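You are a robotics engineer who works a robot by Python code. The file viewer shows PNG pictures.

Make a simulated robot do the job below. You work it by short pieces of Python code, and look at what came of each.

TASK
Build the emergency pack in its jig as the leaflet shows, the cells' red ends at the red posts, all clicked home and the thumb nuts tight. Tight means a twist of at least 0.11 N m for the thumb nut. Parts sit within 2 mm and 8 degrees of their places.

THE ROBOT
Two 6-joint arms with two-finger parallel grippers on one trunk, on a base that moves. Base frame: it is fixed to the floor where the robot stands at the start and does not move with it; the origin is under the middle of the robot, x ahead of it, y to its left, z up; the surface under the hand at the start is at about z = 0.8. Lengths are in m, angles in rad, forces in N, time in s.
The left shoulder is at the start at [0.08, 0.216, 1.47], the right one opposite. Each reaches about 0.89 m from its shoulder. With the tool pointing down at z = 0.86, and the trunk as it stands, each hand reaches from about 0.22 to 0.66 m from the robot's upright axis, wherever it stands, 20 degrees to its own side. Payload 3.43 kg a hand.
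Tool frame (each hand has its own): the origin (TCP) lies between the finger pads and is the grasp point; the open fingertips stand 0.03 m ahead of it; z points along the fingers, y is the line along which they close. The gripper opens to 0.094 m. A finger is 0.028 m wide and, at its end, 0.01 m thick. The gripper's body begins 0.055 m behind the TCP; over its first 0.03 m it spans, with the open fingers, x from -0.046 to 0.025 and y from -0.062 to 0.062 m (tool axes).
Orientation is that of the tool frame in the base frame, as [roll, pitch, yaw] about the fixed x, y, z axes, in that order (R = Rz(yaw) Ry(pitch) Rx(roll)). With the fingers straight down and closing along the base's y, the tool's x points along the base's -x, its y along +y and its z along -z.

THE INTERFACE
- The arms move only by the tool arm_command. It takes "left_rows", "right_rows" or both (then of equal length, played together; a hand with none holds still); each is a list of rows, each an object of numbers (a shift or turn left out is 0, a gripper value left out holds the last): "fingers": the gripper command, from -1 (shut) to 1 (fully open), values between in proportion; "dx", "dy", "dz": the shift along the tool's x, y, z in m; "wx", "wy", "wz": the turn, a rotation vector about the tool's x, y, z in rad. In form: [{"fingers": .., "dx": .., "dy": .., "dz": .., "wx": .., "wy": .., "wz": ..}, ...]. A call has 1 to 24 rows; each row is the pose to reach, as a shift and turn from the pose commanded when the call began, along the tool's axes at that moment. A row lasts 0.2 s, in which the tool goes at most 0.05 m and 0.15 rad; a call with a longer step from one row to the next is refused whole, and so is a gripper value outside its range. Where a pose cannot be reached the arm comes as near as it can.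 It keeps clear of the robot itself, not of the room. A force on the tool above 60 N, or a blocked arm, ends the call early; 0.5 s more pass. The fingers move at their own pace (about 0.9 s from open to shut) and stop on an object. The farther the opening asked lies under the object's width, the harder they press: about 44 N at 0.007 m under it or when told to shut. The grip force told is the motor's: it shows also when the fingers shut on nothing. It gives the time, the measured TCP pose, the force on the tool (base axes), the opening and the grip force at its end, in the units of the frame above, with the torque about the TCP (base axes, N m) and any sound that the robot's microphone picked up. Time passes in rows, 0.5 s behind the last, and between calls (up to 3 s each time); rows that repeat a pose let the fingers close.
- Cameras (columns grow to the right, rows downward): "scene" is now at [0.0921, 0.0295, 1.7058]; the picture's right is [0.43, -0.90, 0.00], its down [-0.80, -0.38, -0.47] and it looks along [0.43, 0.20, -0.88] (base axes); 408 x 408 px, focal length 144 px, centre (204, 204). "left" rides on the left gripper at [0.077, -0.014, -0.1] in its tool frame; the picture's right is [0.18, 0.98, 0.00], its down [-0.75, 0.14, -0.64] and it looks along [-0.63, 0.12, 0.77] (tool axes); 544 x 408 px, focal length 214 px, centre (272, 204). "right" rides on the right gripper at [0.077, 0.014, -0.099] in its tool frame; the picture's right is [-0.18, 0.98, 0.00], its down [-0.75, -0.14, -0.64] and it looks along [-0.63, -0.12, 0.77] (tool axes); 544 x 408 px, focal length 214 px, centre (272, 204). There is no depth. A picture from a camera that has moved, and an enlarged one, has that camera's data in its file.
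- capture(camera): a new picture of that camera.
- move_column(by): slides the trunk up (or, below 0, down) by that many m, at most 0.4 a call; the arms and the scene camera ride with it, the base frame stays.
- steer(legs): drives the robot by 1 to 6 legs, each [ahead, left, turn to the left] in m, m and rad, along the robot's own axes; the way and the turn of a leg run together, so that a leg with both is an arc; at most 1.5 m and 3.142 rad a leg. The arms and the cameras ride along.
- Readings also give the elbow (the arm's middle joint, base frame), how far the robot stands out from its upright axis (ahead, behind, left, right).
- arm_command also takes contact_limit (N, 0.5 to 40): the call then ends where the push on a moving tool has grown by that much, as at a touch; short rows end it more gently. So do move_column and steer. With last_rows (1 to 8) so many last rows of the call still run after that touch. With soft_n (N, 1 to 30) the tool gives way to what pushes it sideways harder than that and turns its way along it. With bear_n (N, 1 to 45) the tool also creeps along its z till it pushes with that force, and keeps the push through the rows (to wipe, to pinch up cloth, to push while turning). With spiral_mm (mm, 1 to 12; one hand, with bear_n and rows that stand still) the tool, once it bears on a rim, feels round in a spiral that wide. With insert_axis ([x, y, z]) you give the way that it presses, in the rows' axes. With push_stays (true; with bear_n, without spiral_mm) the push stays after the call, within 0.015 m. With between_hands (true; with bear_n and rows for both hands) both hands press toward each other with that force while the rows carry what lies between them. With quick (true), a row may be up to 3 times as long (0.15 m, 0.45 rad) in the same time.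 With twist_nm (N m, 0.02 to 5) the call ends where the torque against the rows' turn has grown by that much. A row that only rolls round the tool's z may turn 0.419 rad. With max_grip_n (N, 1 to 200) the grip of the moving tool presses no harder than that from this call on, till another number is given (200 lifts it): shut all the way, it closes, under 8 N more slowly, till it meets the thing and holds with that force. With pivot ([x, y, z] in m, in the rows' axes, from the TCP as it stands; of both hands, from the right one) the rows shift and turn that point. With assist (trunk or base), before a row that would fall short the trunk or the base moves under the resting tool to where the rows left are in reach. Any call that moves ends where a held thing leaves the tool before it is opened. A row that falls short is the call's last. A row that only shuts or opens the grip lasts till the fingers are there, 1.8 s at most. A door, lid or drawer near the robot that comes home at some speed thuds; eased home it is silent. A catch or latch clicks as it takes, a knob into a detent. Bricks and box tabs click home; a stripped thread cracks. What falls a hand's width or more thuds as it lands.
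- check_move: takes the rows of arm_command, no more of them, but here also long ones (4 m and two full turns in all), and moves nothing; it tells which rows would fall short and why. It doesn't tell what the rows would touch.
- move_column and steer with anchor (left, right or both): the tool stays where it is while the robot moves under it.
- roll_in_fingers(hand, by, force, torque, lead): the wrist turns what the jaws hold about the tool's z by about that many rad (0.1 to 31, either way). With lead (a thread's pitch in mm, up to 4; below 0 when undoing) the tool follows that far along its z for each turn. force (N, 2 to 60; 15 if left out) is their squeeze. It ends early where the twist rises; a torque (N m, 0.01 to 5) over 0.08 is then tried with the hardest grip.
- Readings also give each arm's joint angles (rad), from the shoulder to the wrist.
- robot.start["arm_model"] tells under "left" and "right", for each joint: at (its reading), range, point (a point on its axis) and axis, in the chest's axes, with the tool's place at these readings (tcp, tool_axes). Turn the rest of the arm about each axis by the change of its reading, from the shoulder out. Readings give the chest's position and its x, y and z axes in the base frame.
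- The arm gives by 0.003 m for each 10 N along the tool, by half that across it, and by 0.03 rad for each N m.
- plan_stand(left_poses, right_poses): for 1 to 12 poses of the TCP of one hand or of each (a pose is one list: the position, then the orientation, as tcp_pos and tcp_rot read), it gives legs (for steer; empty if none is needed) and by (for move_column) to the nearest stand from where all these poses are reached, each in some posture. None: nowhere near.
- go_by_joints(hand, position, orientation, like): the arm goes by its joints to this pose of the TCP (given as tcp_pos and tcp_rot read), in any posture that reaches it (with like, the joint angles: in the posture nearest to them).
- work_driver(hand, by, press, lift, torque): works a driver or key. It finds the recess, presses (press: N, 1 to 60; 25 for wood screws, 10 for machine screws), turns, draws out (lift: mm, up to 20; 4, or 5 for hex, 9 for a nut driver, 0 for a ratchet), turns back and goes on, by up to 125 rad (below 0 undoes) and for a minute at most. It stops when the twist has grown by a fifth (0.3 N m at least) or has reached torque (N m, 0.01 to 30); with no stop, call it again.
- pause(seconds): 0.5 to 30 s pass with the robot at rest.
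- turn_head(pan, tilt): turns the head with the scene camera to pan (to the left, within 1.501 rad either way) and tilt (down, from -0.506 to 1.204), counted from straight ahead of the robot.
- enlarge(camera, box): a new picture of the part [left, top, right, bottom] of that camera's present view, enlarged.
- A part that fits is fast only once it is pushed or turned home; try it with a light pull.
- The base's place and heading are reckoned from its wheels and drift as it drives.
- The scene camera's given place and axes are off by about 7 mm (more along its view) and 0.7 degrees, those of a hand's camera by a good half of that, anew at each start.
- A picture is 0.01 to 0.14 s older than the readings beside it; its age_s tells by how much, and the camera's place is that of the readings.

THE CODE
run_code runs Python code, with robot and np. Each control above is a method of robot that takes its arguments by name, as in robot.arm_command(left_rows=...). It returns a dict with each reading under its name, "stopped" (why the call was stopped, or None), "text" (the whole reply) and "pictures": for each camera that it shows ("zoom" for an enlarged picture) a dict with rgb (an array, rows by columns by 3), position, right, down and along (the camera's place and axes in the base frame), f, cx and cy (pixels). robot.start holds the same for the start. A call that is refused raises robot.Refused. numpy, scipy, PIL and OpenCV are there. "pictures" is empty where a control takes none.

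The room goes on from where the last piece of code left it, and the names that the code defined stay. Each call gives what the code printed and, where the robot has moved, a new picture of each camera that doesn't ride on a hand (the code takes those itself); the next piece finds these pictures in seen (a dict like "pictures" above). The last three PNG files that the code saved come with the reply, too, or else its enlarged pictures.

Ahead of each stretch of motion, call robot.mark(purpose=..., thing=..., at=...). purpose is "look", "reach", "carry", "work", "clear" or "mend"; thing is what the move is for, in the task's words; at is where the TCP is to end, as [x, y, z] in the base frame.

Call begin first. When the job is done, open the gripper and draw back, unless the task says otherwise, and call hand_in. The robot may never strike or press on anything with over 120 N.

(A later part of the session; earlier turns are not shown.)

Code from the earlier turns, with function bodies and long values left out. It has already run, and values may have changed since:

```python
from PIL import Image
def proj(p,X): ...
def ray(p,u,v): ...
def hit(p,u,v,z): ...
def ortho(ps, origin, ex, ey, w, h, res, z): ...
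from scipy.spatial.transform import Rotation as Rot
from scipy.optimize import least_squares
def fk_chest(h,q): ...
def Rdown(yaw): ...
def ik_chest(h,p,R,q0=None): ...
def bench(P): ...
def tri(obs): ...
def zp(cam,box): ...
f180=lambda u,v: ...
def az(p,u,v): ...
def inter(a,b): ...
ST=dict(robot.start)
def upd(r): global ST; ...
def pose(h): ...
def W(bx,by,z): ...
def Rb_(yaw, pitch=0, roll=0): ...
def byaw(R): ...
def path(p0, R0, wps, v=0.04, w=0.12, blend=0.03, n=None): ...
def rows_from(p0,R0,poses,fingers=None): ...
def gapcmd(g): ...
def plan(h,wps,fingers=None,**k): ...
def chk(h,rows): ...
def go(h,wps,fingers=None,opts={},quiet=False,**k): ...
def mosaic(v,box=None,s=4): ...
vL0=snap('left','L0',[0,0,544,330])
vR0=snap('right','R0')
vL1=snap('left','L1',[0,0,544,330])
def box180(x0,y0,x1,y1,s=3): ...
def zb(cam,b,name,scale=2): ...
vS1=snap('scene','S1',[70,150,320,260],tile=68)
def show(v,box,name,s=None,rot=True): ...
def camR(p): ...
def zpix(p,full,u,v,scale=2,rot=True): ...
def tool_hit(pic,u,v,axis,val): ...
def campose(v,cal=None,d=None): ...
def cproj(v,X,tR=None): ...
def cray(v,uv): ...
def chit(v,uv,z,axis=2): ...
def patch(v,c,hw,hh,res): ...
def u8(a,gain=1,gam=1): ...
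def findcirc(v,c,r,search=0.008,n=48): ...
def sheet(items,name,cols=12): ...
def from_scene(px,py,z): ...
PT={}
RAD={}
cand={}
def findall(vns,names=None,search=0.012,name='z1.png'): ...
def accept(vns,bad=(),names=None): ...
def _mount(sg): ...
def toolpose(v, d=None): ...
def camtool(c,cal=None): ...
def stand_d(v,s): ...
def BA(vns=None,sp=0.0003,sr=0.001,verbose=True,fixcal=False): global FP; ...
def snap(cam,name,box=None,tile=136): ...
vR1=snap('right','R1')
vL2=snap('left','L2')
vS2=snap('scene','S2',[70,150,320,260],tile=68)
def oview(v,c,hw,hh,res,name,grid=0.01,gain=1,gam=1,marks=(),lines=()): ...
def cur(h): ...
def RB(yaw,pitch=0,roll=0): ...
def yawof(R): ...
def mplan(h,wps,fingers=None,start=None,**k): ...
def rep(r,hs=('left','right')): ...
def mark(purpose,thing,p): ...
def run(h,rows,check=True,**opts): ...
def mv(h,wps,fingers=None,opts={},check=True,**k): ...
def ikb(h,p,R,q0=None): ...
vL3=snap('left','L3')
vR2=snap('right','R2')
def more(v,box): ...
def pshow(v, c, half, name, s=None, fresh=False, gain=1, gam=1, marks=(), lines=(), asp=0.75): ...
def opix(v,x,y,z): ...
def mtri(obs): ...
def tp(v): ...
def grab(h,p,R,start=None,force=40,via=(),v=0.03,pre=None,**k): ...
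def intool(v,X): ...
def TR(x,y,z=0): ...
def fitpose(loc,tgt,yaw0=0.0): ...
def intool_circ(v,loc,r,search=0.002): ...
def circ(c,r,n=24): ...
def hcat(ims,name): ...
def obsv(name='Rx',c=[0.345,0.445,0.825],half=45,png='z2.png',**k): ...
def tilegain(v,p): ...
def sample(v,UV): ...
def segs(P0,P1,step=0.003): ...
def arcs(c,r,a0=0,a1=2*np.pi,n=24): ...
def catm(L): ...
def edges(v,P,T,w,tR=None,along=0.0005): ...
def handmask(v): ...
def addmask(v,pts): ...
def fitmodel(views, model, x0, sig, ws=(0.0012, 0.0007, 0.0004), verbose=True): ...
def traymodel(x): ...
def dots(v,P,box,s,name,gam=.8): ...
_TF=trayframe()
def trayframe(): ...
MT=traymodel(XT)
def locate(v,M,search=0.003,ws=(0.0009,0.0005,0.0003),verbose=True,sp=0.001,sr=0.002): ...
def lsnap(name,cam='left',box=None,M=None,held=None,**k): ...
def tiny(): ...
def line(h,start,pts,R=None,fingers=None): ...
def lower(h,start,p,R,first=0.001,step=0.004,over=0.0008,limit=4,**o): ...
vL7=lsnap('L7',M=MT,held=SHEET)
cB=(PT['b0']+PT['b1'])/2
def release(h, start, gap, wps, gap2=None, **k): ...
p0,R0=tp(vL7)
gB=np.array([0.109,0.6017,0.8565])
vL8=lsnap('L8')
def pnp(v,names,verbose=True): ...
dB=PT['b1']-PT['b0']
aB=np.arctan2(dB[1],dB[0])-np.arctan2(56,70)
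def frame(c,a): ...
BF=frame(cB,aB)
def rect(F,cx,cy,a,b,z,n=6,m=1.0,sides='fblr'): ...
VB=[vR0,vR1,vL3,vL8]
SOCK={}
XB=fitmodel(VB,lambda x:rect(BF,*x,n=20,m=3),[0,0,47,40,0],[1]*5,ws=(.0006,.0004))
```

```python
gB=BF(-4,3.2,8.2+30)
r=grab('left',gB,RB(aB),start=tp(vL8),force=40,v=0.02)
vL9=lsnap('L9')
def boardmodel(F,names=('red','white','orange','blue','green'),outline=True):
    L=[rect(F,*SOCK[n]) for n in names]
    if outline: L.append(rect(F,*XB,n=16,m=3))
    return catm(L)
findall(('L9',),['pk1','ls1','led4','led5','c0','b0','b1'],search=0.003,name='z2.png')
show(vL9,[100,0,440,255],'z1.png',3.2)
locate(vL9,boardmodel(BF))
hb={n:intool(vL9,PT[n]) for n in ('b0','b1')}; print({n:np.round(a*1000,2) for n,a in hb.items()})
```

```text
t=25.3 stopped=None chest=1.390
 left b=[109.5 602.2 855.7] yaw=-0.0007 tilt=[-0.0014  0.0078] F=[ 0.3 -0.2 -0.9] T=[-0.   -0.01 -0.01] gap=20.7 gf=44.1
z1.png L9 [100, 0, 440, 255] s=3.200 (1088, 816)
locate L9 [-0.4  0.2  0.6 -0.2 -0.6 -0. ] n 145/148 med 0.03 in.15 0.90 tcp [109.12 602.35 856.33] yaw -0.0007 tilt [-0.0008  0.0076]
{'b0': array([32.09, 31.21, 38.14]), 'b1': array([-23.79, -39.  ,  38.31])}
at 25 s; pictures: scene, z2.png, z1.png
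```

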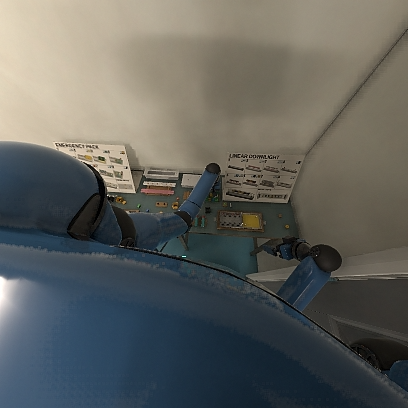

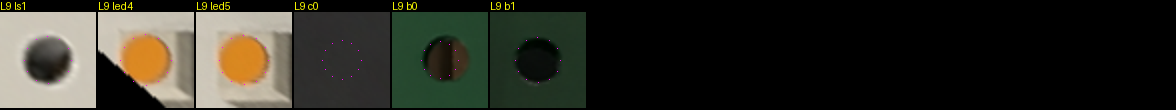

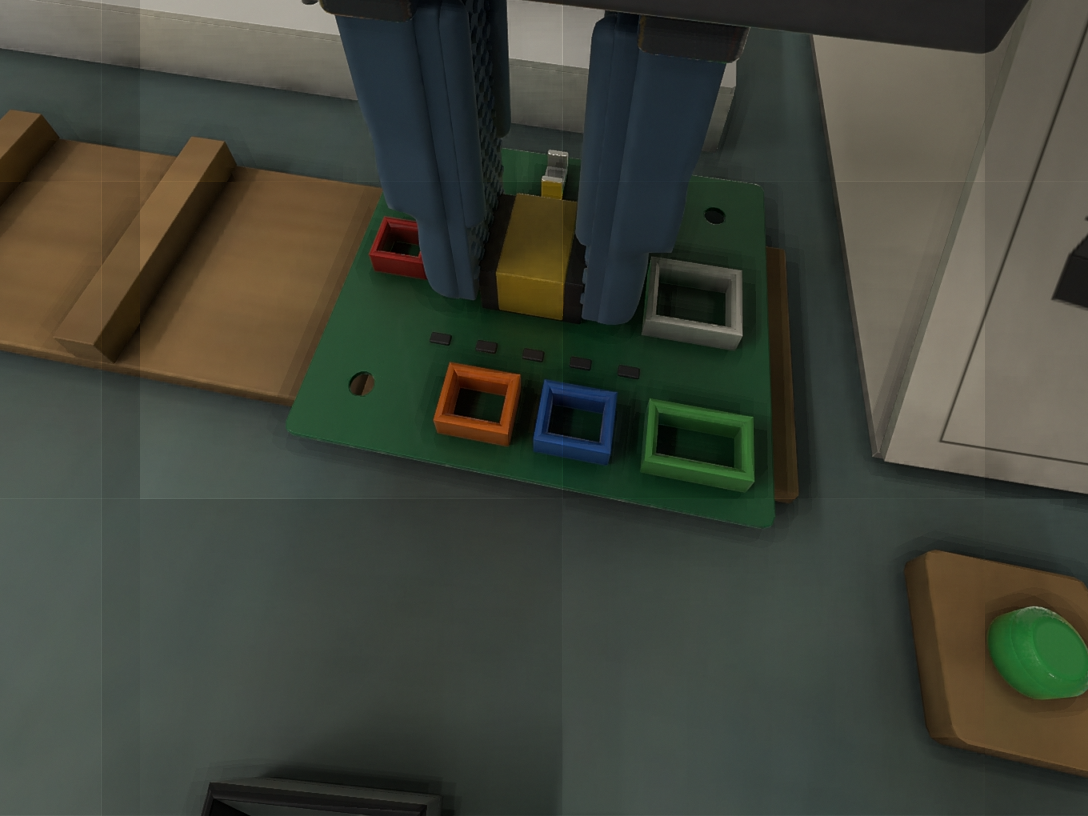

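```python
CMD={}
p0,R0=tp(vL9); CMD['left']=(p0-[0,.0004,0],RB(0.0003,0.003)); CMD['right']=cur('right')
_run0=run
def run(h,rows,check=True,**opts):
    p0,R0=CMD[h]
    r=_run0(h,rows,check,**opts); l=rows[-1]
    if r['stopped'] is None and not any(k in opts for k in ('bear_n','soft_n','spiral_mm')):
        d=np.array([l.get(k,0) for k in ('dx','dy','dz')]); Rw=Rot.from_rotvec([l.get(k,0) for k in ('wx','wy','wz')]).as_matrix()
        pv=np.array(opts.get('pivot',[0,0,0]),float)
        CMD[h]=(p0+R0@(d+pv-Rw@pv),R0@Rw)
    else: CMD[h]=cur(h); print('  (CMD reset)')
    return r
def sync(v,k=0.3):
    p,R=tp(v); pc,Rc=CMD[v['cam']]; w=Rot.from_matrix(R@Rc.T).as_rotvec()
    print('  actual-cmd',np.round((p-pc)*1000,2),np.round(w*1000,1))
    CMD[v['cam']]=(pc+k*(p-pc),Rot.from_rotvec(k*w).as_matrix()@Rc)
def near(v):
    # start pose for small corrections: true place, commanded turn
    return tp(v)[0],CMD[v['cam']][1]
for n in ('b0','b1','cap'): RAD.pop(n)
pB,RBd=fitpose([hb['b0'],hb['b1']],[TR(-35,-28,2.6),TR(35,28,2.6)]); print(np.round(pB*1000,1),yawof(RBd))
mark('carry','circuit board',pB)
p0,R0=CMD['left']
r=mv('left',[(p0+[0,-0.005,0.06],R0),(pB+[0.001,0,0.07],RBd),(pB+[0.001,0,0.045],RBd)],start=CMD['left'],blend=0.018)
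BOARD=[[x,y,.038] for x in (-.038,.046) for y in (.045,-.053)]
vL10=lsnap('L10',M=MT,held=BOARD); sync(vL10)
show(vL10,[100,0,440,255],'z1.png',3.2)
```

```text
[351.8 446.7 855.1] -0.0003519233132075511
t=28.0 stopped=None chest=1.390
 left b=[352.3 446.7 899.5] yaw=0.0014 tilt=[0.0001 0.0004] F=[ 1.4  0.9 -0.2] T=[0.01 0.02 0.  ] gap=20.7 gf=43.8
locate L10 [-0.  -1.5 -0.6  2.8 -1.  -1.1] n 399/401 med 0.05 in.15 0.90 tcp [352.46 445.49 899.1 ] yaw 0.0003 tilt [0.0011 0.0032]
  actual-cmd [-0.33 -1.16 -0.97] [ 3.2 -1.1  0.7]
z1.png L10 [100, 0, 440, 255] s=3.200 (1088, 816)
at 28 s; pictures: scene, z1.png
```

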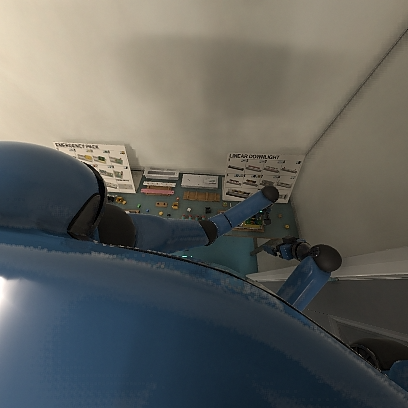

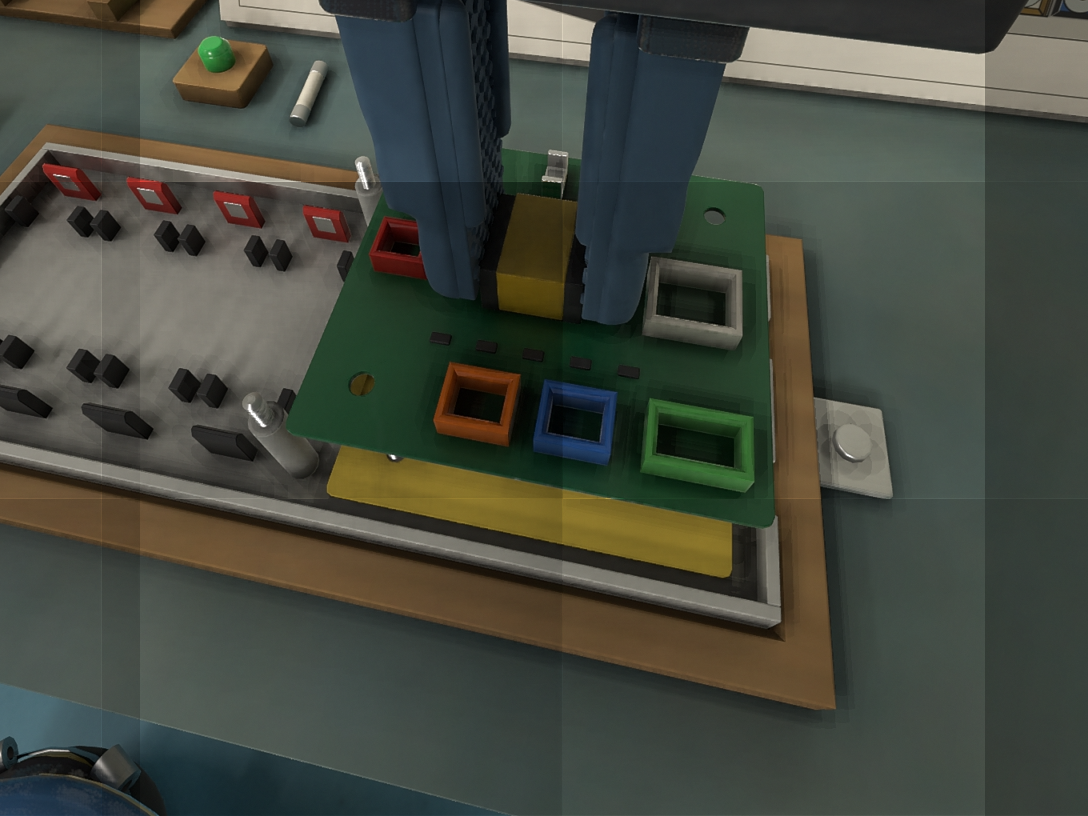

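```python
p,R=tp(vL10); print([np.round((p+R@hb[n])*1000,1) for n in hb])
st=near(vL10); tgt=pB-[0.0002,0.0003,0]
zs=np.r_[st[0][2]-0.002,np.arange(st[0][2]-0.007,pB[2]+0.001,-0.005),pB[2]-0.001]
r=run('left',line('left',st,[[tgt[0],tgt[1],z] for z in zs]),contact_limit=6)
vL11=lsnap('L11',M=MT,held=BOARD); sync(vL11)
p,R=tp(vL11); print([np.round((p+R@hb[n])*1000,1) for n in hb])
_=obsv()
```

```text
[array([321.3, 413.5, 860.8]), array([391.5, 469.4, 860.9])]
t=30.4 stopped=None chest=1.390
 left b=[350.8 448.3 855.9] yaw=0.0008 tilt=[0.0005 0.0009] F=[-0.2  0.2 -1.1] T=[ 0.03  0.01 -0.02] gap=20.7 gf=43.8
locate L11 [ 0.5 -1.3 -0.2  1.1 -1.  -0.8] n 443/445 med 0.05 in.15 0.87 tcp [351.48 447.09 855.74] yaw -0.0001 tilt [0.0015 0.002 ]
  actual-cmd [-0.34 -0.07  0.99] [ 1.  -1.1  0.1]
[array([320.3, 415.1, 817.5]), array([390.5, 471. , 817.5])]
at 30 s; pictures: scene, z2.png
```

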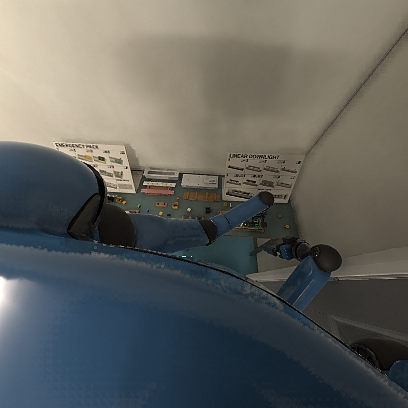

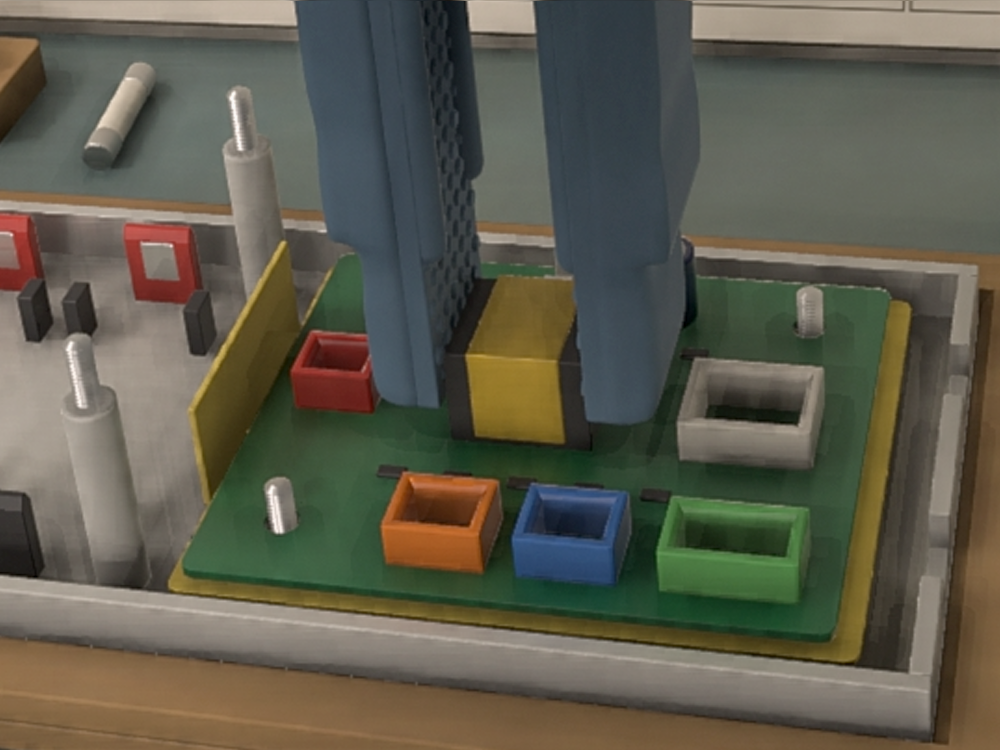

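```python
xn=fitmodel([vR0,vR1,vR2],lambda x:arcs(np.array(x[:3])/1000,x[3]/1000,n=48),list(PT['nR']*1000)+[10.5],[1,1,1,1],ws=(.001,.0005,.0003))
xb=fitmodel([vL0,vL1,vL2],lambda x:arcs(np.array(x[:3])/1000,x[3]/1000,n=48),list(PT['nB']*1000)+[10.5],[1,1,1,1],ws=(.001,.0005,.0003))
c=xn[:3]/1000; r_=xn[3]/1000
a=pshow(vR2,cproj(vR2,c-[0,0,.004]),16,None,s=18,gam=.7,lines=[circ(c-[0,0,.010],r_)])
b=pshow(vR0,cproj(vR0,c-[0,0,.004]),12,None,s=24,gam=.7,lines=[circ(c-[0,0,.010],r_)])
hcat([a.img,b.img],'z1.png')
for vv in (vS1,vS2):
    o=findcirc(vv,np.r_[PT['nA'][:2],PT['nB'][2]],.0105,.008); print(np.round(o['X']*1000,1),o['r'])
PT['nA']=o['X'].copy()
_=oview(vS2,[-0.2,0.47,0.815],0.19,0.11,0.0003,'z2.png',grid=0.02,gain=1.3)
```

```text
fit [568.931, 423.21, 813.357, 10.086] [('R0', 48, '0.04'), ('R1', 48, '0.04'), ('R2', 48, '0.07')]
fit [-443.137, 514.654, 813.315, 10.106] [('L0', 48, '0.08'), ('L1', 48, '0.05'), ('L2', 48, '0.07')]
[-192.5  455.4  813.3] 0.010181508955339754
[-192.4  455.3  813.3] 0.010140060725455579
z2.png S2 x0=-390.0 y0=580.0 mm, 0.300 mm/px, z=815.0 cam [  94.6   99.2 1622.8]
at 30 s; pictures: z1.png, z2.png
```

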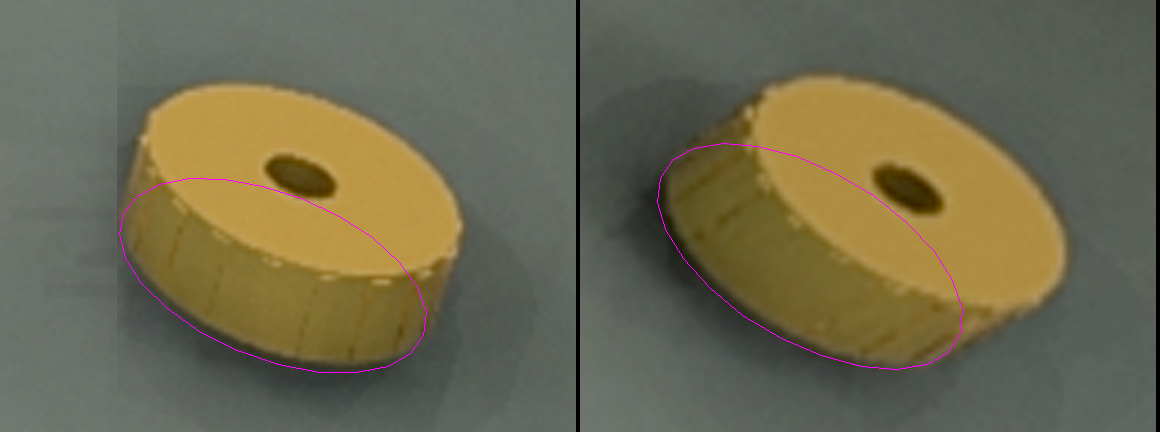

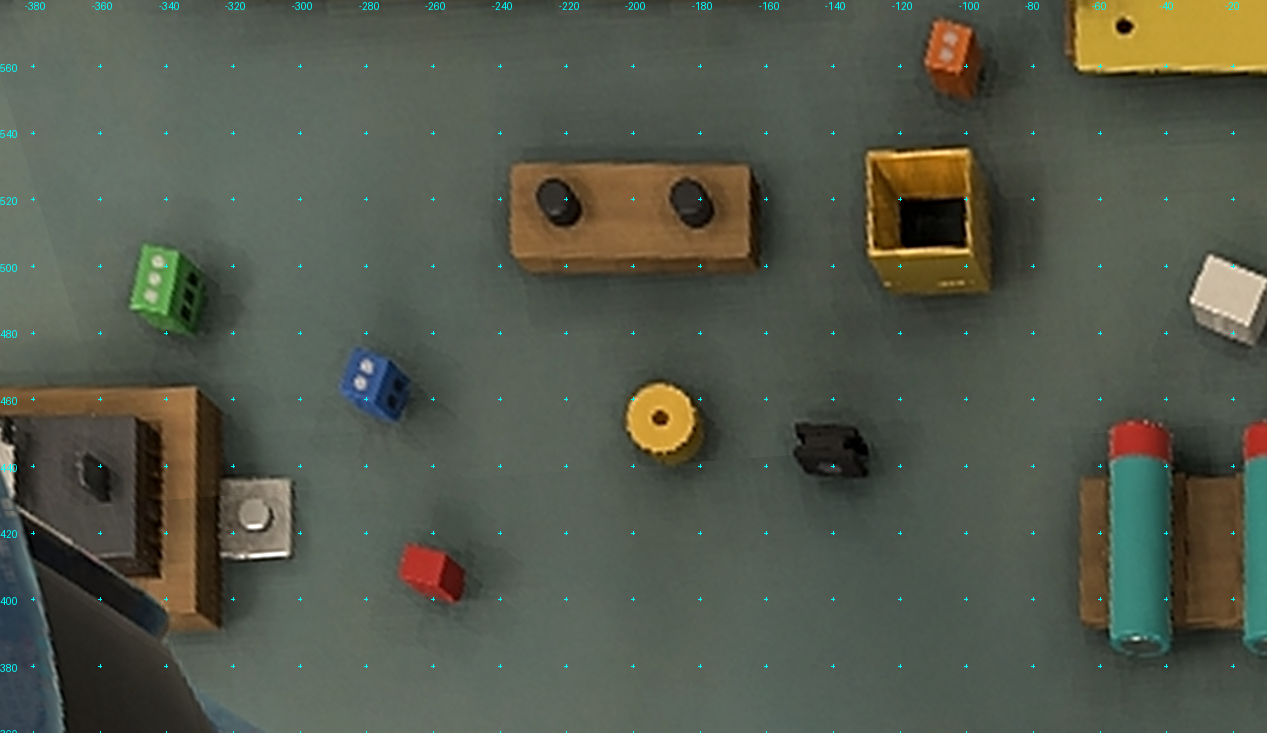

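```python
ZB=0.8043
YN=-np.pi/2+0.8; EN=0.004
def tcp_for(X,R,loc): return np.array(X)-R@np.array(loc)
RN=RB(YN); gN=tcp_for(PT['nA'],RN,[EN,0,0.026])
mark('reach','thumb nut',gN)
p0,R0=CMD['left']
r=release('left',(p0,R0),0.030,[(p0+[0,0,0.06],R0),(gN+[0.03,0,0.075],RN),(gN+[0,0,0.03],RN)],gap2=0.034,blend=0.025,v=0.045)
vL12=lsnap('L12')
show(vL12,[0,0,544,270],'z1.png',2.4)
findall(('L12',),['nA','nB','pk0','pk1','ls0','ls1','led0','led3','led5','c0','c2','sA'],search=0.003,name='z2.png')
```

```text
t=34.6 stopped=None chest=1.390
 left b=[-191.3  458.7  869.1] yaw=-0.7695 tilt=[ 0.0069 -0.0015] F=[ 1.4  0.  -0.3] T=[ 0.    0.03 -0.04] gap=33.9 gf=0.0
z1.png L12 [0, 0, 544, 270] s=2.400 (1305, 648)
at 35 s; pictures: scene, z1.png, z2.png
```

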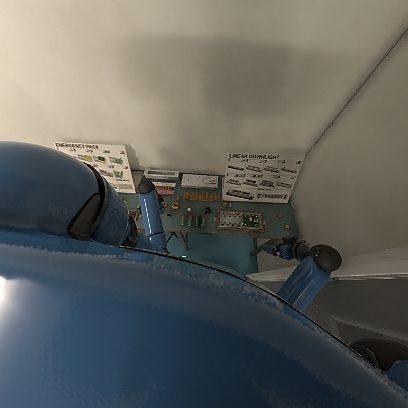

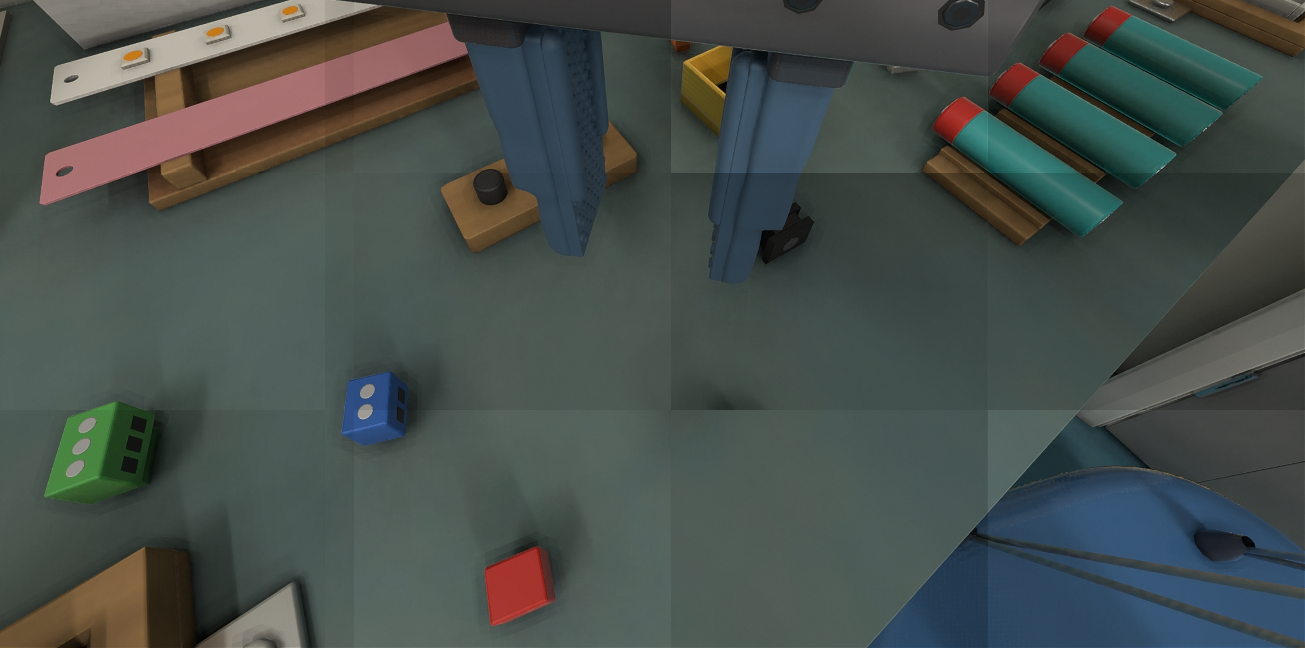

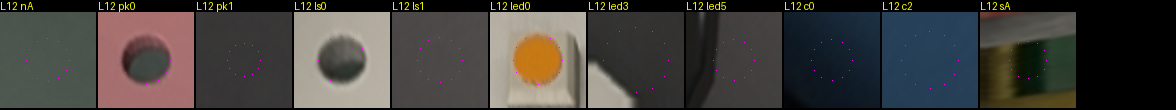

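```python
p=robot.capture(camera='left')['pictures']['left']; Image.fromarray(p['rgb']).rotate(180).resize((1088,816),Image.LANCZOS).save('z1.png')
print(cproj(vL12,PT['nA']))
vS3=snap('scene','S3',[120,180,200,240],tile=68)
_=oview(vS3,[-0.2,0.47,0.815],0.19,0.11,0.0004,'z2.png',grid=0.02,gain=1.3)
vRx=snap('right','Rx',[0,0,0,0]); pshow(vRx,cproj(vRx,PT['nA']),45,'z3.png',fresh=True)
```

```text
[270.55210219 153.66908089]
z2.png S3 x0=-390.0 y0=580.0 mm, 0.400 mm/px, z=815.0 cam [  95.5   98.9 1622.9]
at 35 s; pictures: z1.png, z2.png, z3.png
```

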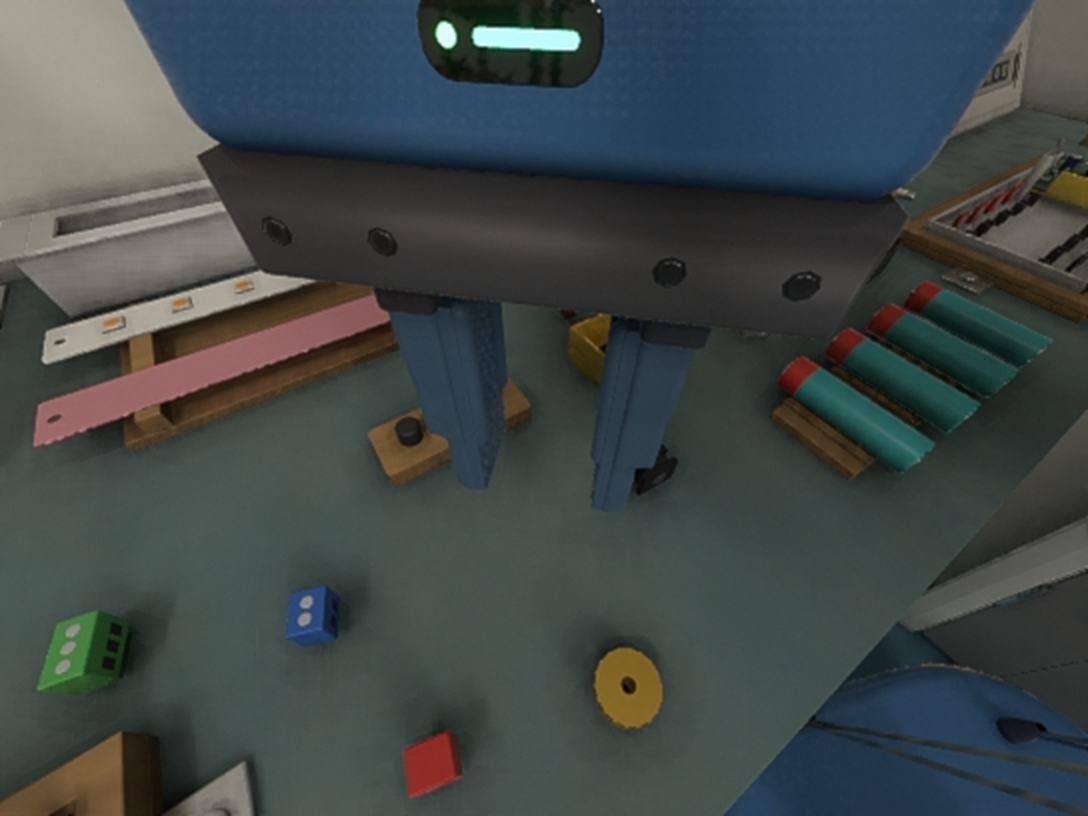

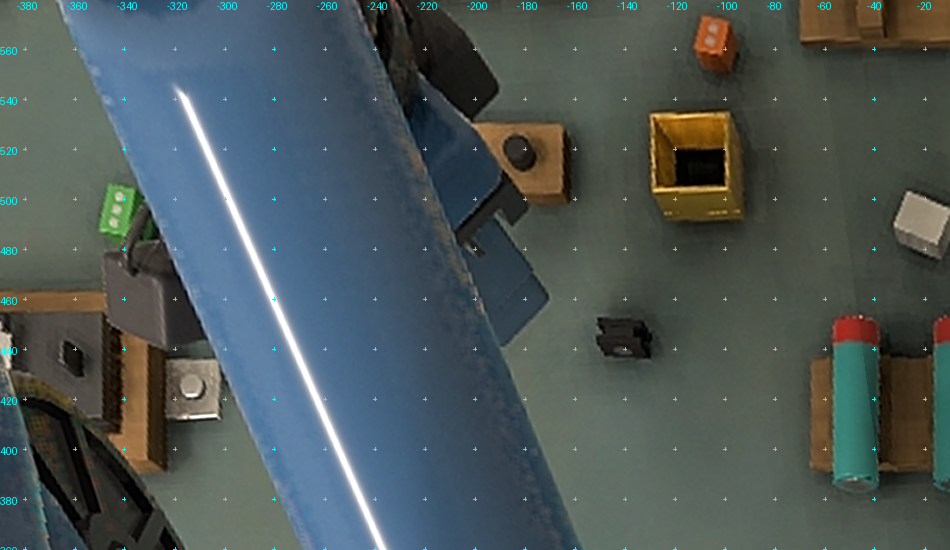

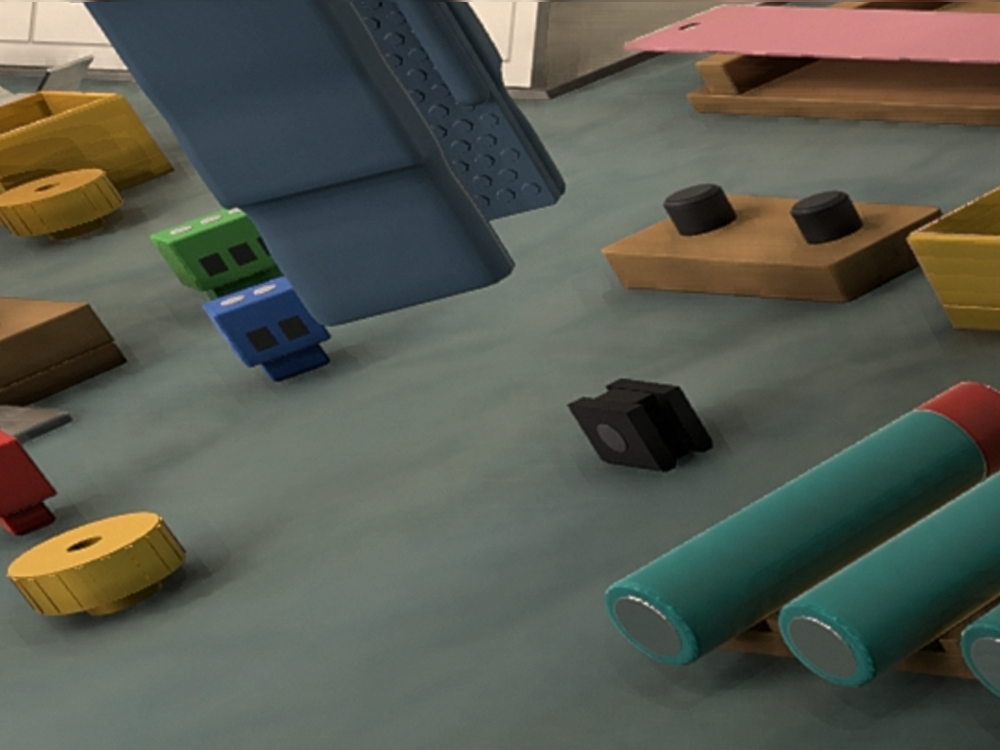

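```python
vL12=lsnap('L12')
findall(('L12',),['pk0','ls0','led0','led1','led2'],search=0.003,name='z2.png')
pnp(vL12,['pk0','ls0','led0','led1','led2']); sync(vL12)
X=chit(vL12,(544-629/2,408-686/2),PT['nB'][2]); print(np.round(X*1000,1))
o=findcirc(vL12,X,.0022,.003); print(np.round(o['X']*1000,2),o['r'])
xa=fitmodel([vL12],lambda x:arcs(np.array([x[0],x[1],x[2]])/1000,.0101,n=48),list(o['X']*1000),[1,1,1],ws=(.001,.0005,.0003))
vRx=lsnap('Rx','right',M=MT)
c=xa/1000
f1=pshow(vRx,cproj(vRx,c-[0,0,.005]),20,'z3.png',fresh=True,lines=[circ(c,.0101),circ(c-[0,0,.009],.0101)])
print(robot.capture(camera='left')['text'])
```

```text
pnp L12 [ 0.1  0.3 -0.   0.1  0.1 -0.1] [0.01 0.02 0.04 0.01 0.03] tcp [-190.85  458.9   869.23] yaw -0.7695 [ 0.0052 -0.0007]
  actual-cmd [-1.24  0.76 -0.07] [-0.7 -5.2  1.3]
[-204.1  392.9  813.3]
[-204.12  393.    813.3 ] 0.0023397939110546924
fit [-203.847, 393.026, 812.13] [('L12', 47, '0.03')]
locate Rx [ 1.6 -0.5 -0.9  0.4 -0.8  0.2] n 356/360 med 0.06 in.15 0.81 tcp [410.41 264.75 989.5 ] yaw 0.4007 tilt [-0.1613  0.3727]
taken
at 35 s; pictures: z2.png, z3.png
```

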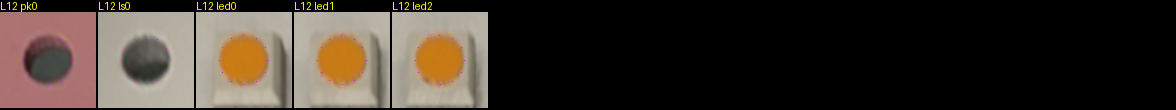

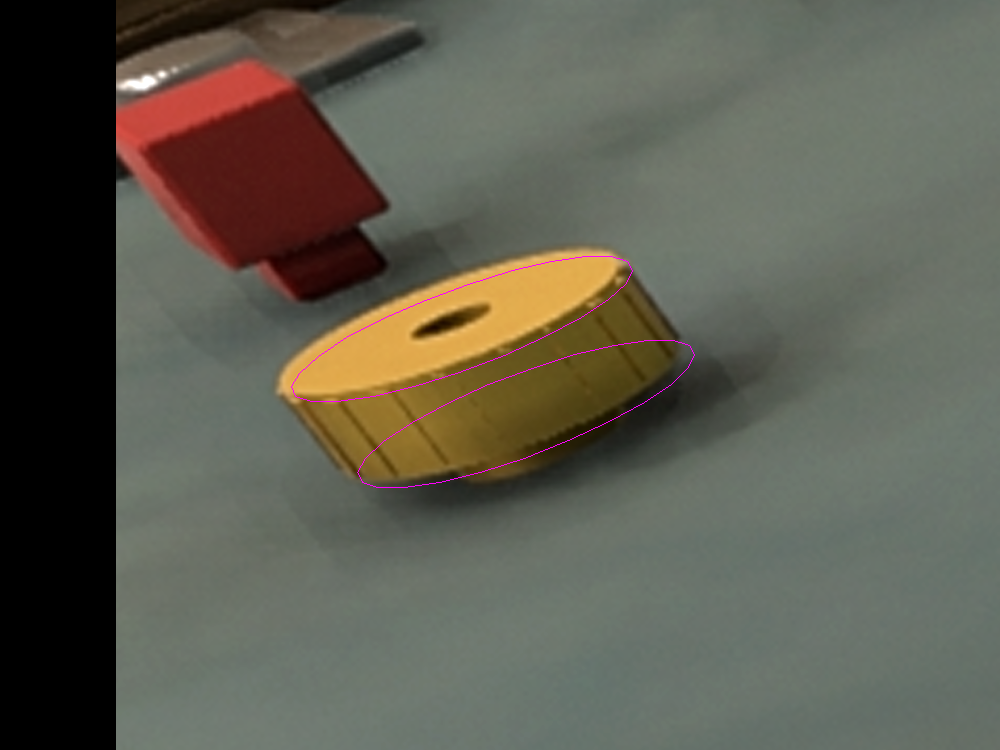

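```python
ZB=0.8013; ZN=0.8131
PT['nA']=np.array([-0.2040,0.3930,ZN]); RAD.pop('nA')
gN=tcp_for(PT['nA'],RN,[EN,0,0.025])
mark('reach','thumb nut',gN)
r=grab('left',gN,RN,start=CMD['left'],via=[(gN+[0,0.004,0.02],RN)],force=20,v=0.03,blend=0.01)
vL13=lsnap('L13')
def heldnut(v,loc,verbose=True):
    p,R=tp(v); l0=np.array(loc)*1000
    o=findcirc(v,p+R@np.array(loc),.0022,.003); l1=intool(v,o['X'])*1000
    def model(x):
        Rn=R@Rot.from_rotvec([x[3]/100,x[4]/100,0]).as_matrix(); c=p+R@np.array(x[:3])/1000
        P1,T1=arcs([0,0,0],.0101,n=60); P2,T2=arcs([0,0,0],.00225,n=16)
        return c+np.r_[P1,P2]@Rn.T,np.r_[T1,T2]@Rn.T
    m=v.pop('mask',None)
    if m is not None:
        def mk(uv):
            Q=np.array([intool(v,chit(v,a,(p+R@l1/1000)[2])) for a in uv]); return (np.abs(Q[:,1])>.0088)
        v['mask']=mk
    x=fitmodel([v],model,list(l1)+[0,0],[1,1,1,1,1],ws=(.0008,.0004,.0003),verbose=verbose)
    if m is not None: v['mask']=m
    return x[:3]/1000,model(x)[0]
ln,P=heldnut(vL13,[EN,0,.025])
f1=pshow(vL13,cproj(vL13,P.mean(0)),40,'z1.png',fresh=True,marks=P[::2])
```

```text
t=37.4 stopped=None chest=1.390
 left b=[-201.9  395.1  838.5] yaw=-0.7691 tilt=[-0.0012 -0.0036] F=[ 0.3 -0.3  0.6] T=[0.03 0.05 0.01] gap=18.8 gf=17.2
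fit [8.526, 0.184, 25.356, 0.503, 0.158] [('L13', 56, '0.02')]
at 37 s; pictures: scene, z1.png
```

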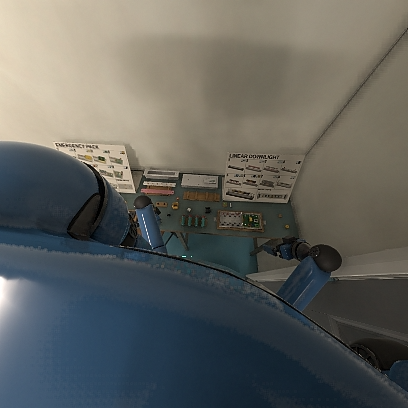

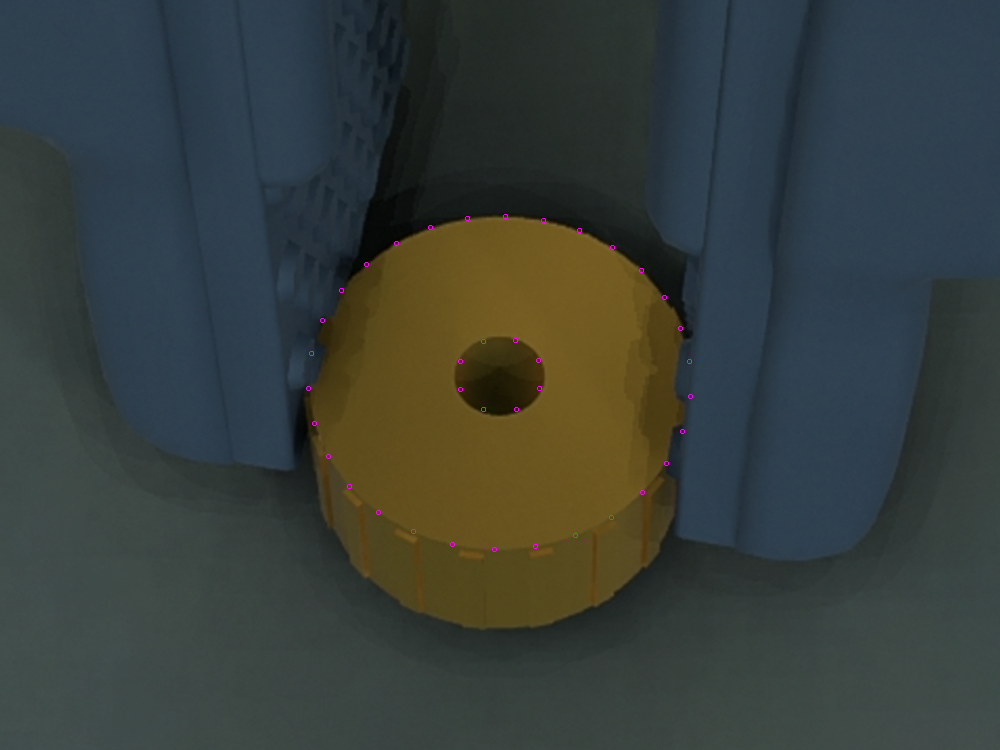

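```python
S1_=TR(35,28,0); S0_=TR(-35,-28,0)
YN=-0.72; RN=RB(YN)
hv=tcp_for(S1_+[0,0,0.0125+0.012+0.010],RN,ln)
mark('carry','thumb nut',hv-[0,0,.012])
p0,R0=CMD['left']
r=mv('left',[(p0+[0.01,0,0.07],R0),(hv+[-0.02,0,0.04],RN),(hv,RN)],start=CMD['left'],blend=0.022,v=0.045)
NUT=lambda l:[l+[.012*np.cos(a),.012*np.sin(a),z] for a in np.arange(8)*np.pi/4 for z in (0,.012)]
vL14=lsnap('L14',M=MT,held=NUT(ln)); sync(vL14)
ln,P=heldnut(vL14,ln)
vRx=lsnap('Rx','right',M=MT)
XBF=fitmodel([vL14,vRx],lambda x:boardmodel(frame(TR(x[0],x[1],x[2]),_TF[1]+x[3]/100)),[0,0,2.8,0],[1,1,1,1],ws=(.001,.0005,.0003))
p,R=tp(vL14); print('nut',np.round((p+R@ln)*1000,2),np.round(S1_*1000,2))
f1=pshow(vL14,cproj(vL14,S1_+[0,0,.015]),45,'z1.png',fresh=True,marks=[S1_+[0,0,.0125]],gam=.8)
f2=pshow(vRx,cproj(vRx,S1_+[0,0,.015]),25,'z2.png',fresh=True,marks=[S1_+[0,0,.0125]],gam=.8)
```

```text
t=41.2 stopped=None chest=1.390
 left b=[395.4 476.3 873.9] yaw=-0.7164 tilt=[-0.0009 -0.0009] F=[ 0.7 -0.4  0.1] T=[0.01 0.06 0.01] gap=18.8 gf=16.7
locate L14 [ 1.2 -0.6 -0.3  0.4  0.7 -0.1] n 214/214 med 0.07 in.15 0.84 tcp [396.6  475.77 873.61] yaw -0.7165 tilt [-0.0016 -0.0005]
  actual-cmd [ 0.08 -0.91 -0.49] [-0.5  1.6  3.5]
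fit [8.148, 0.212, 25.807, 0.954, 0.166] [('L14', 57, '0.03')]
locate Rx [ 1.6 -0.4 -1.   0.8 -0.9  0.6] n 353/360 med 0.07 in.15 0.76 tcp [410.5  264.74 989.35] yaw 0.4010 tilt [-0.1614  0.3729]
fit [-0.174, 0.745, 2.417, 0.14] [('L14', 169, '0.04'), ('Rx', 172, '0.10')]
nut [391.05 469.76 847.82] [390.76 470.4  814.25]
at 41 s; pictures: scene, z1.png, z2.png
```

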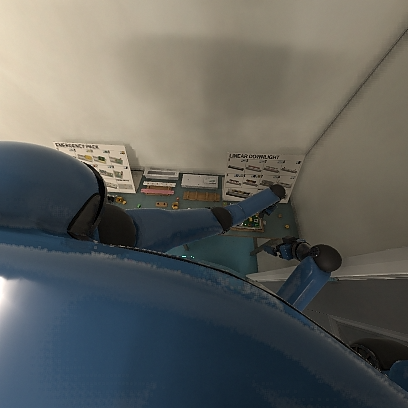

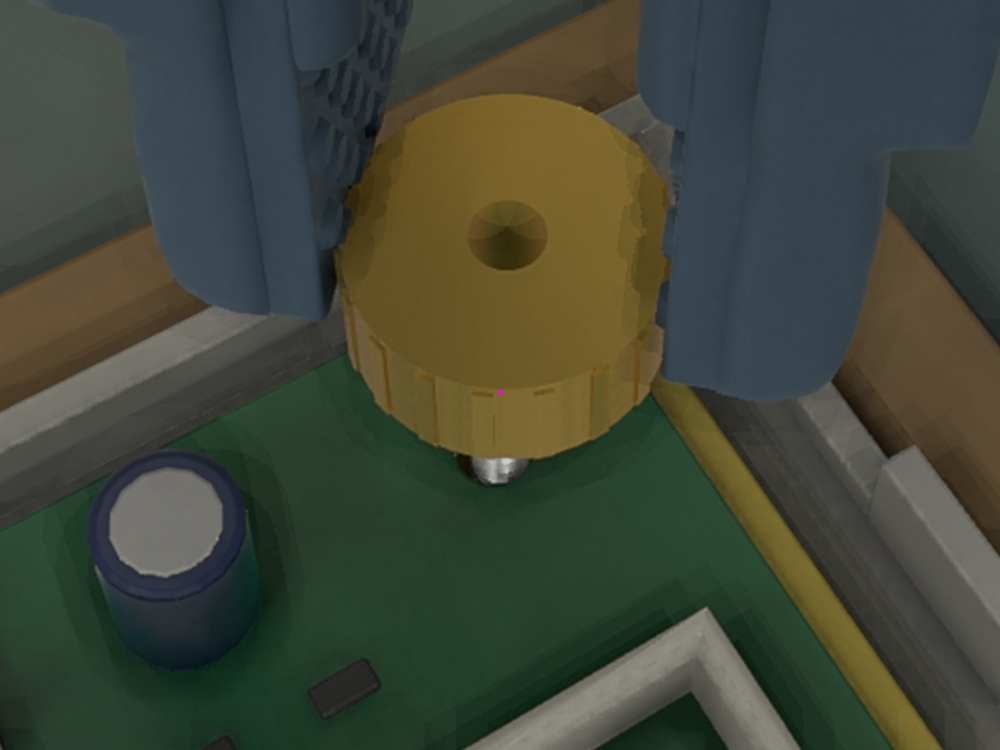

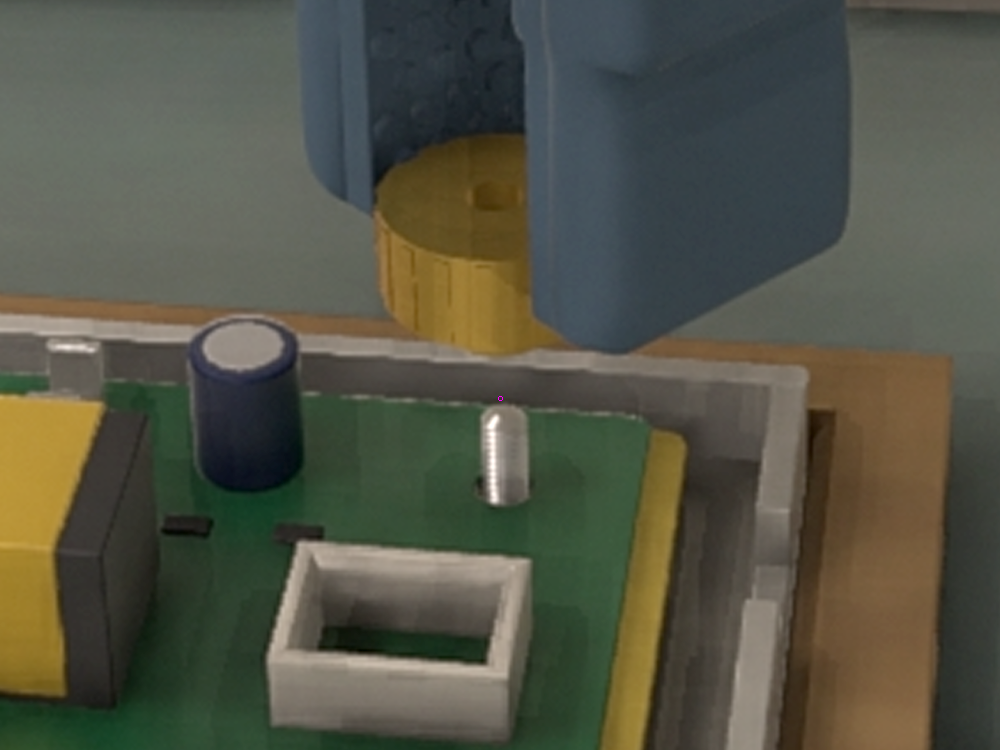

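```python
BF=frame(TR(XBF[0],XBF[1],XBF[2]),_TF[1]+XBF[3]/100)
S1_=TR(35.1,28.2,0)
p,R=tp(vL14); d=S1_-(p+R@ln); d[2]=0; st=near(vL14)
r=run('left',line('left',st,[p+d-[0,0,z] for z in (0.002,0.005,0.008,0.0095,0.011,0.012,0.013,0.014,0.015,0.016)]),contact_limit=3)
MB=catm([MT,boardmodel(BF)])
vL15=lsnap('L15',M=MB,held=NUT(ln)); sync(vL15)
ln2,P=heldnut(vL15,ln)
p,R=tp(vL15); print('nut',np.round((p+R@ln2)*1000,2),np.round(S1_*1000,2))
vRx=lsnap('Rx','right',M=MT,verbose=False)
f2=pshow(vRx,cproj(vRx,S1_+[0,0,.015]),25,'z2.png',fresh=True,gam=.8)
```

```text
t=43.7 stopped=None chest=1.390
 left b=[396.5 476.7 856.2] yaw=-0.7167 tilt=[0.0001 0.    ] F=[ 0.8  0.2 -1.4] T=[0.04 0.02 0.01] gap=18.8 gf=16.9
locate L15 [ 0.2  0.2  1.2  1.   1.7 -1.6] n 363/364 med 0.05 in.15 0.87 tcp [396.63 476.87 857.43] yaw -0.7183 tilt [-0.0016  0.001 ]
  actual-cmd [ 0.26 -0.39 -0.53] [1.2 1.2 0.7]
fit [8.101, 0.226, 25.919, 0.072, 0.083] [('L15', 56, '0.02')]
nut [391.08 470.94 831.51] [390.86 470.6  814.25]
at 44 s; pictures: scene, z2.png
```

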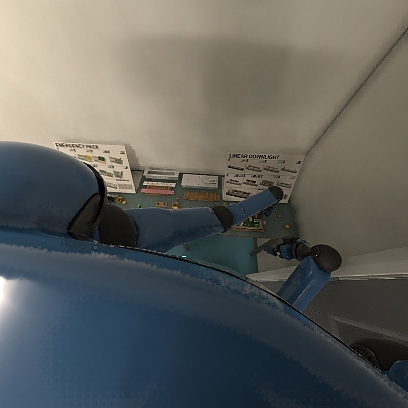

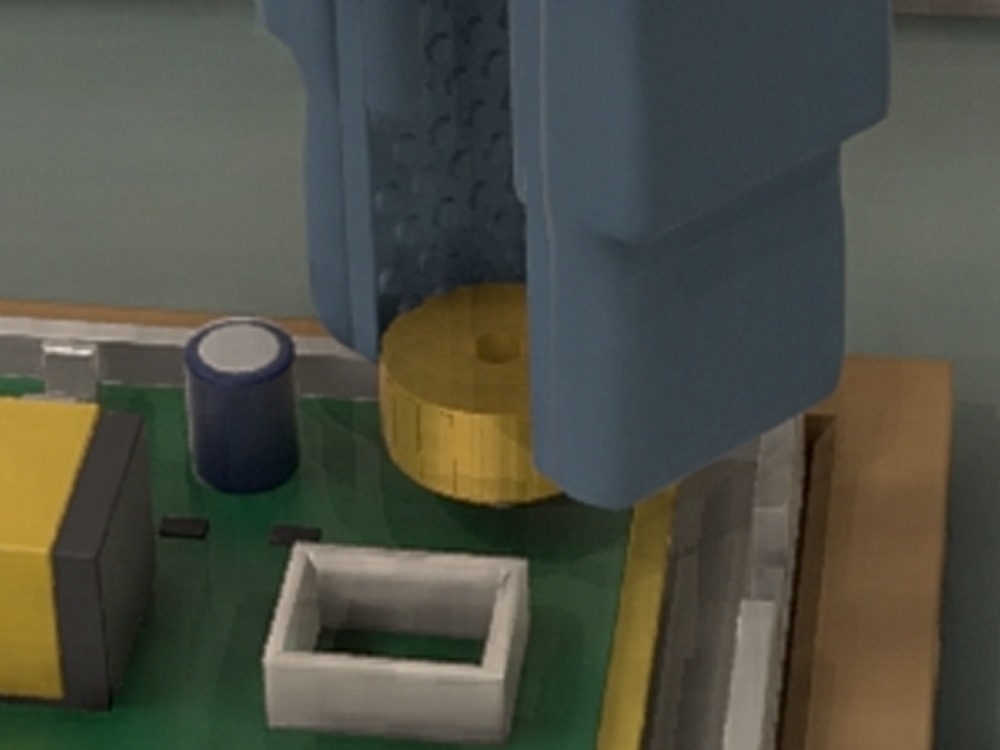

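```python
st=near(vL15); p=st[0]+[-0.0001,-0.0002,0]
r=run('left',line('left',st,[p-[0,0,z] for z in (0.0007,0.0014,0.002,0.0026,0.0032,0.0032,0.0032)]),contact_limit=3)
vL16=lsnap('L16',M=MB,held=NUT(ln)); sync(vL16,1)
ln2,P=heldnut(vL16,ln)
p,R=tp(vL16); print('nut',np.round((p+R@ln2)*1000,2),np.round(S1_*1000,2),'board',np.round(BF(0,0,0)*1000,2))
tiny()
```

```text
t=45.0 stopped=stopped in row 4 (left hand): the force on the tool changed by as much as was asked; the commanded pose now lies on the row's line, as far along as the tool got chest=1.390
 left b=[396.7 476.2 856.1] yaw=-0.7169 tilt=[-0.0011 -0.0001] F=[-0.2  0.6  1.2] T=[ 0.03  0.06 -0.03] gap=18.8 gf=17.5
  >> stopped in row 4 (left hand): the force on the tool changed by as much as was asked; the commanded pose now lies on the row's line, as far along as the tool got
  (CMD reset)
locate L16 [ 0.1  0.8  1.4 -1.3  1.  -0. ] n 341/364 med 0.05 in.15 0.89 tcp [396.67 476.95 857.3 ] yaw -0.7169 tilt [-0.0022 -0.0014]
  actual-cmd [0.01 0.72 1.25] [-1.3  1.  -0. ]
fit [8.12, 0.22, 25.893, -0.165, 0.149] [('L16', 58, '0.02')]
nut [391.11 470.94 831.43] [390.86 470.6  814.25] board [355.51 443.25 816.67]
at 45 s; pictures: scene, t.png
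```

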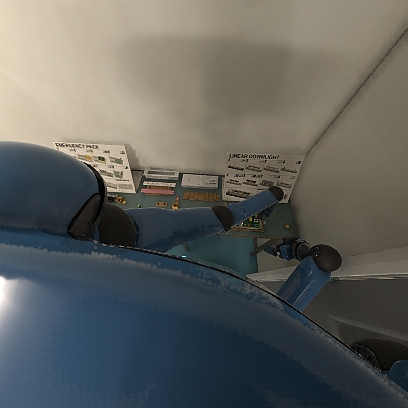

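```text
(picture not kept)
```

```python
mark('work','thumb nut',tp(vL16)[0])
PV=[float(ln2[0]),float(ln2[1]),0.026]
n=12; rows=[dict(wz=1.78*(i+1)/n,dz=0.0004+0.0003*(i+1)/n) for i in range(n)]
r=run('left',rows,check=False,pivot=PV,twist_nm=0.1)
vL17=lsnap('L17',M=MB,held=NUT(ln)); sync(vL17,0.3)
ln2,P=heldnut(vL17,ln)
p,R=tp(vL17); print('nut',np.round((p+R@ln2)*1000,2),ST['left_joint angles'])
f1=pshow(vL17,cproj(vL17,S1_+[0,0,.015]),60,'z1.png',fresh=True,gam=.8)
```

```text
t=47.7 stopped=None chest=1.390
 left b=[394.6 463.6 857.7] yaw=-2.5008 tilt=[0.0006 0.0024] F=[ 1.8 -0.6  0.5] T=[-0.02 -0.05 -0.03] gap=18.8 gf=17.4
locate L17 [ 1.2 -0.2 -0.5  1.3  0.7  2.8] n 343/356 med 0.06 in.15 0.78 tcp [395.88 463.61 857.09] yaw -2.4979 tilt [-0.0001  0.0037]
  actual-cmd [ 0.01 -0.74  0.47] [ 5.1 -2.1 -1. ]
fit [8.258, 0.149, 25.637, -0.052, 0.197] [('L17', 56, '0.02')]
nut [391.04 470.4  831.48] [-0.625, 0.679, 0.0, 0.789, -0.002, -1.464, -1.51]
at 48 s; pictures: scene, z1.png
```

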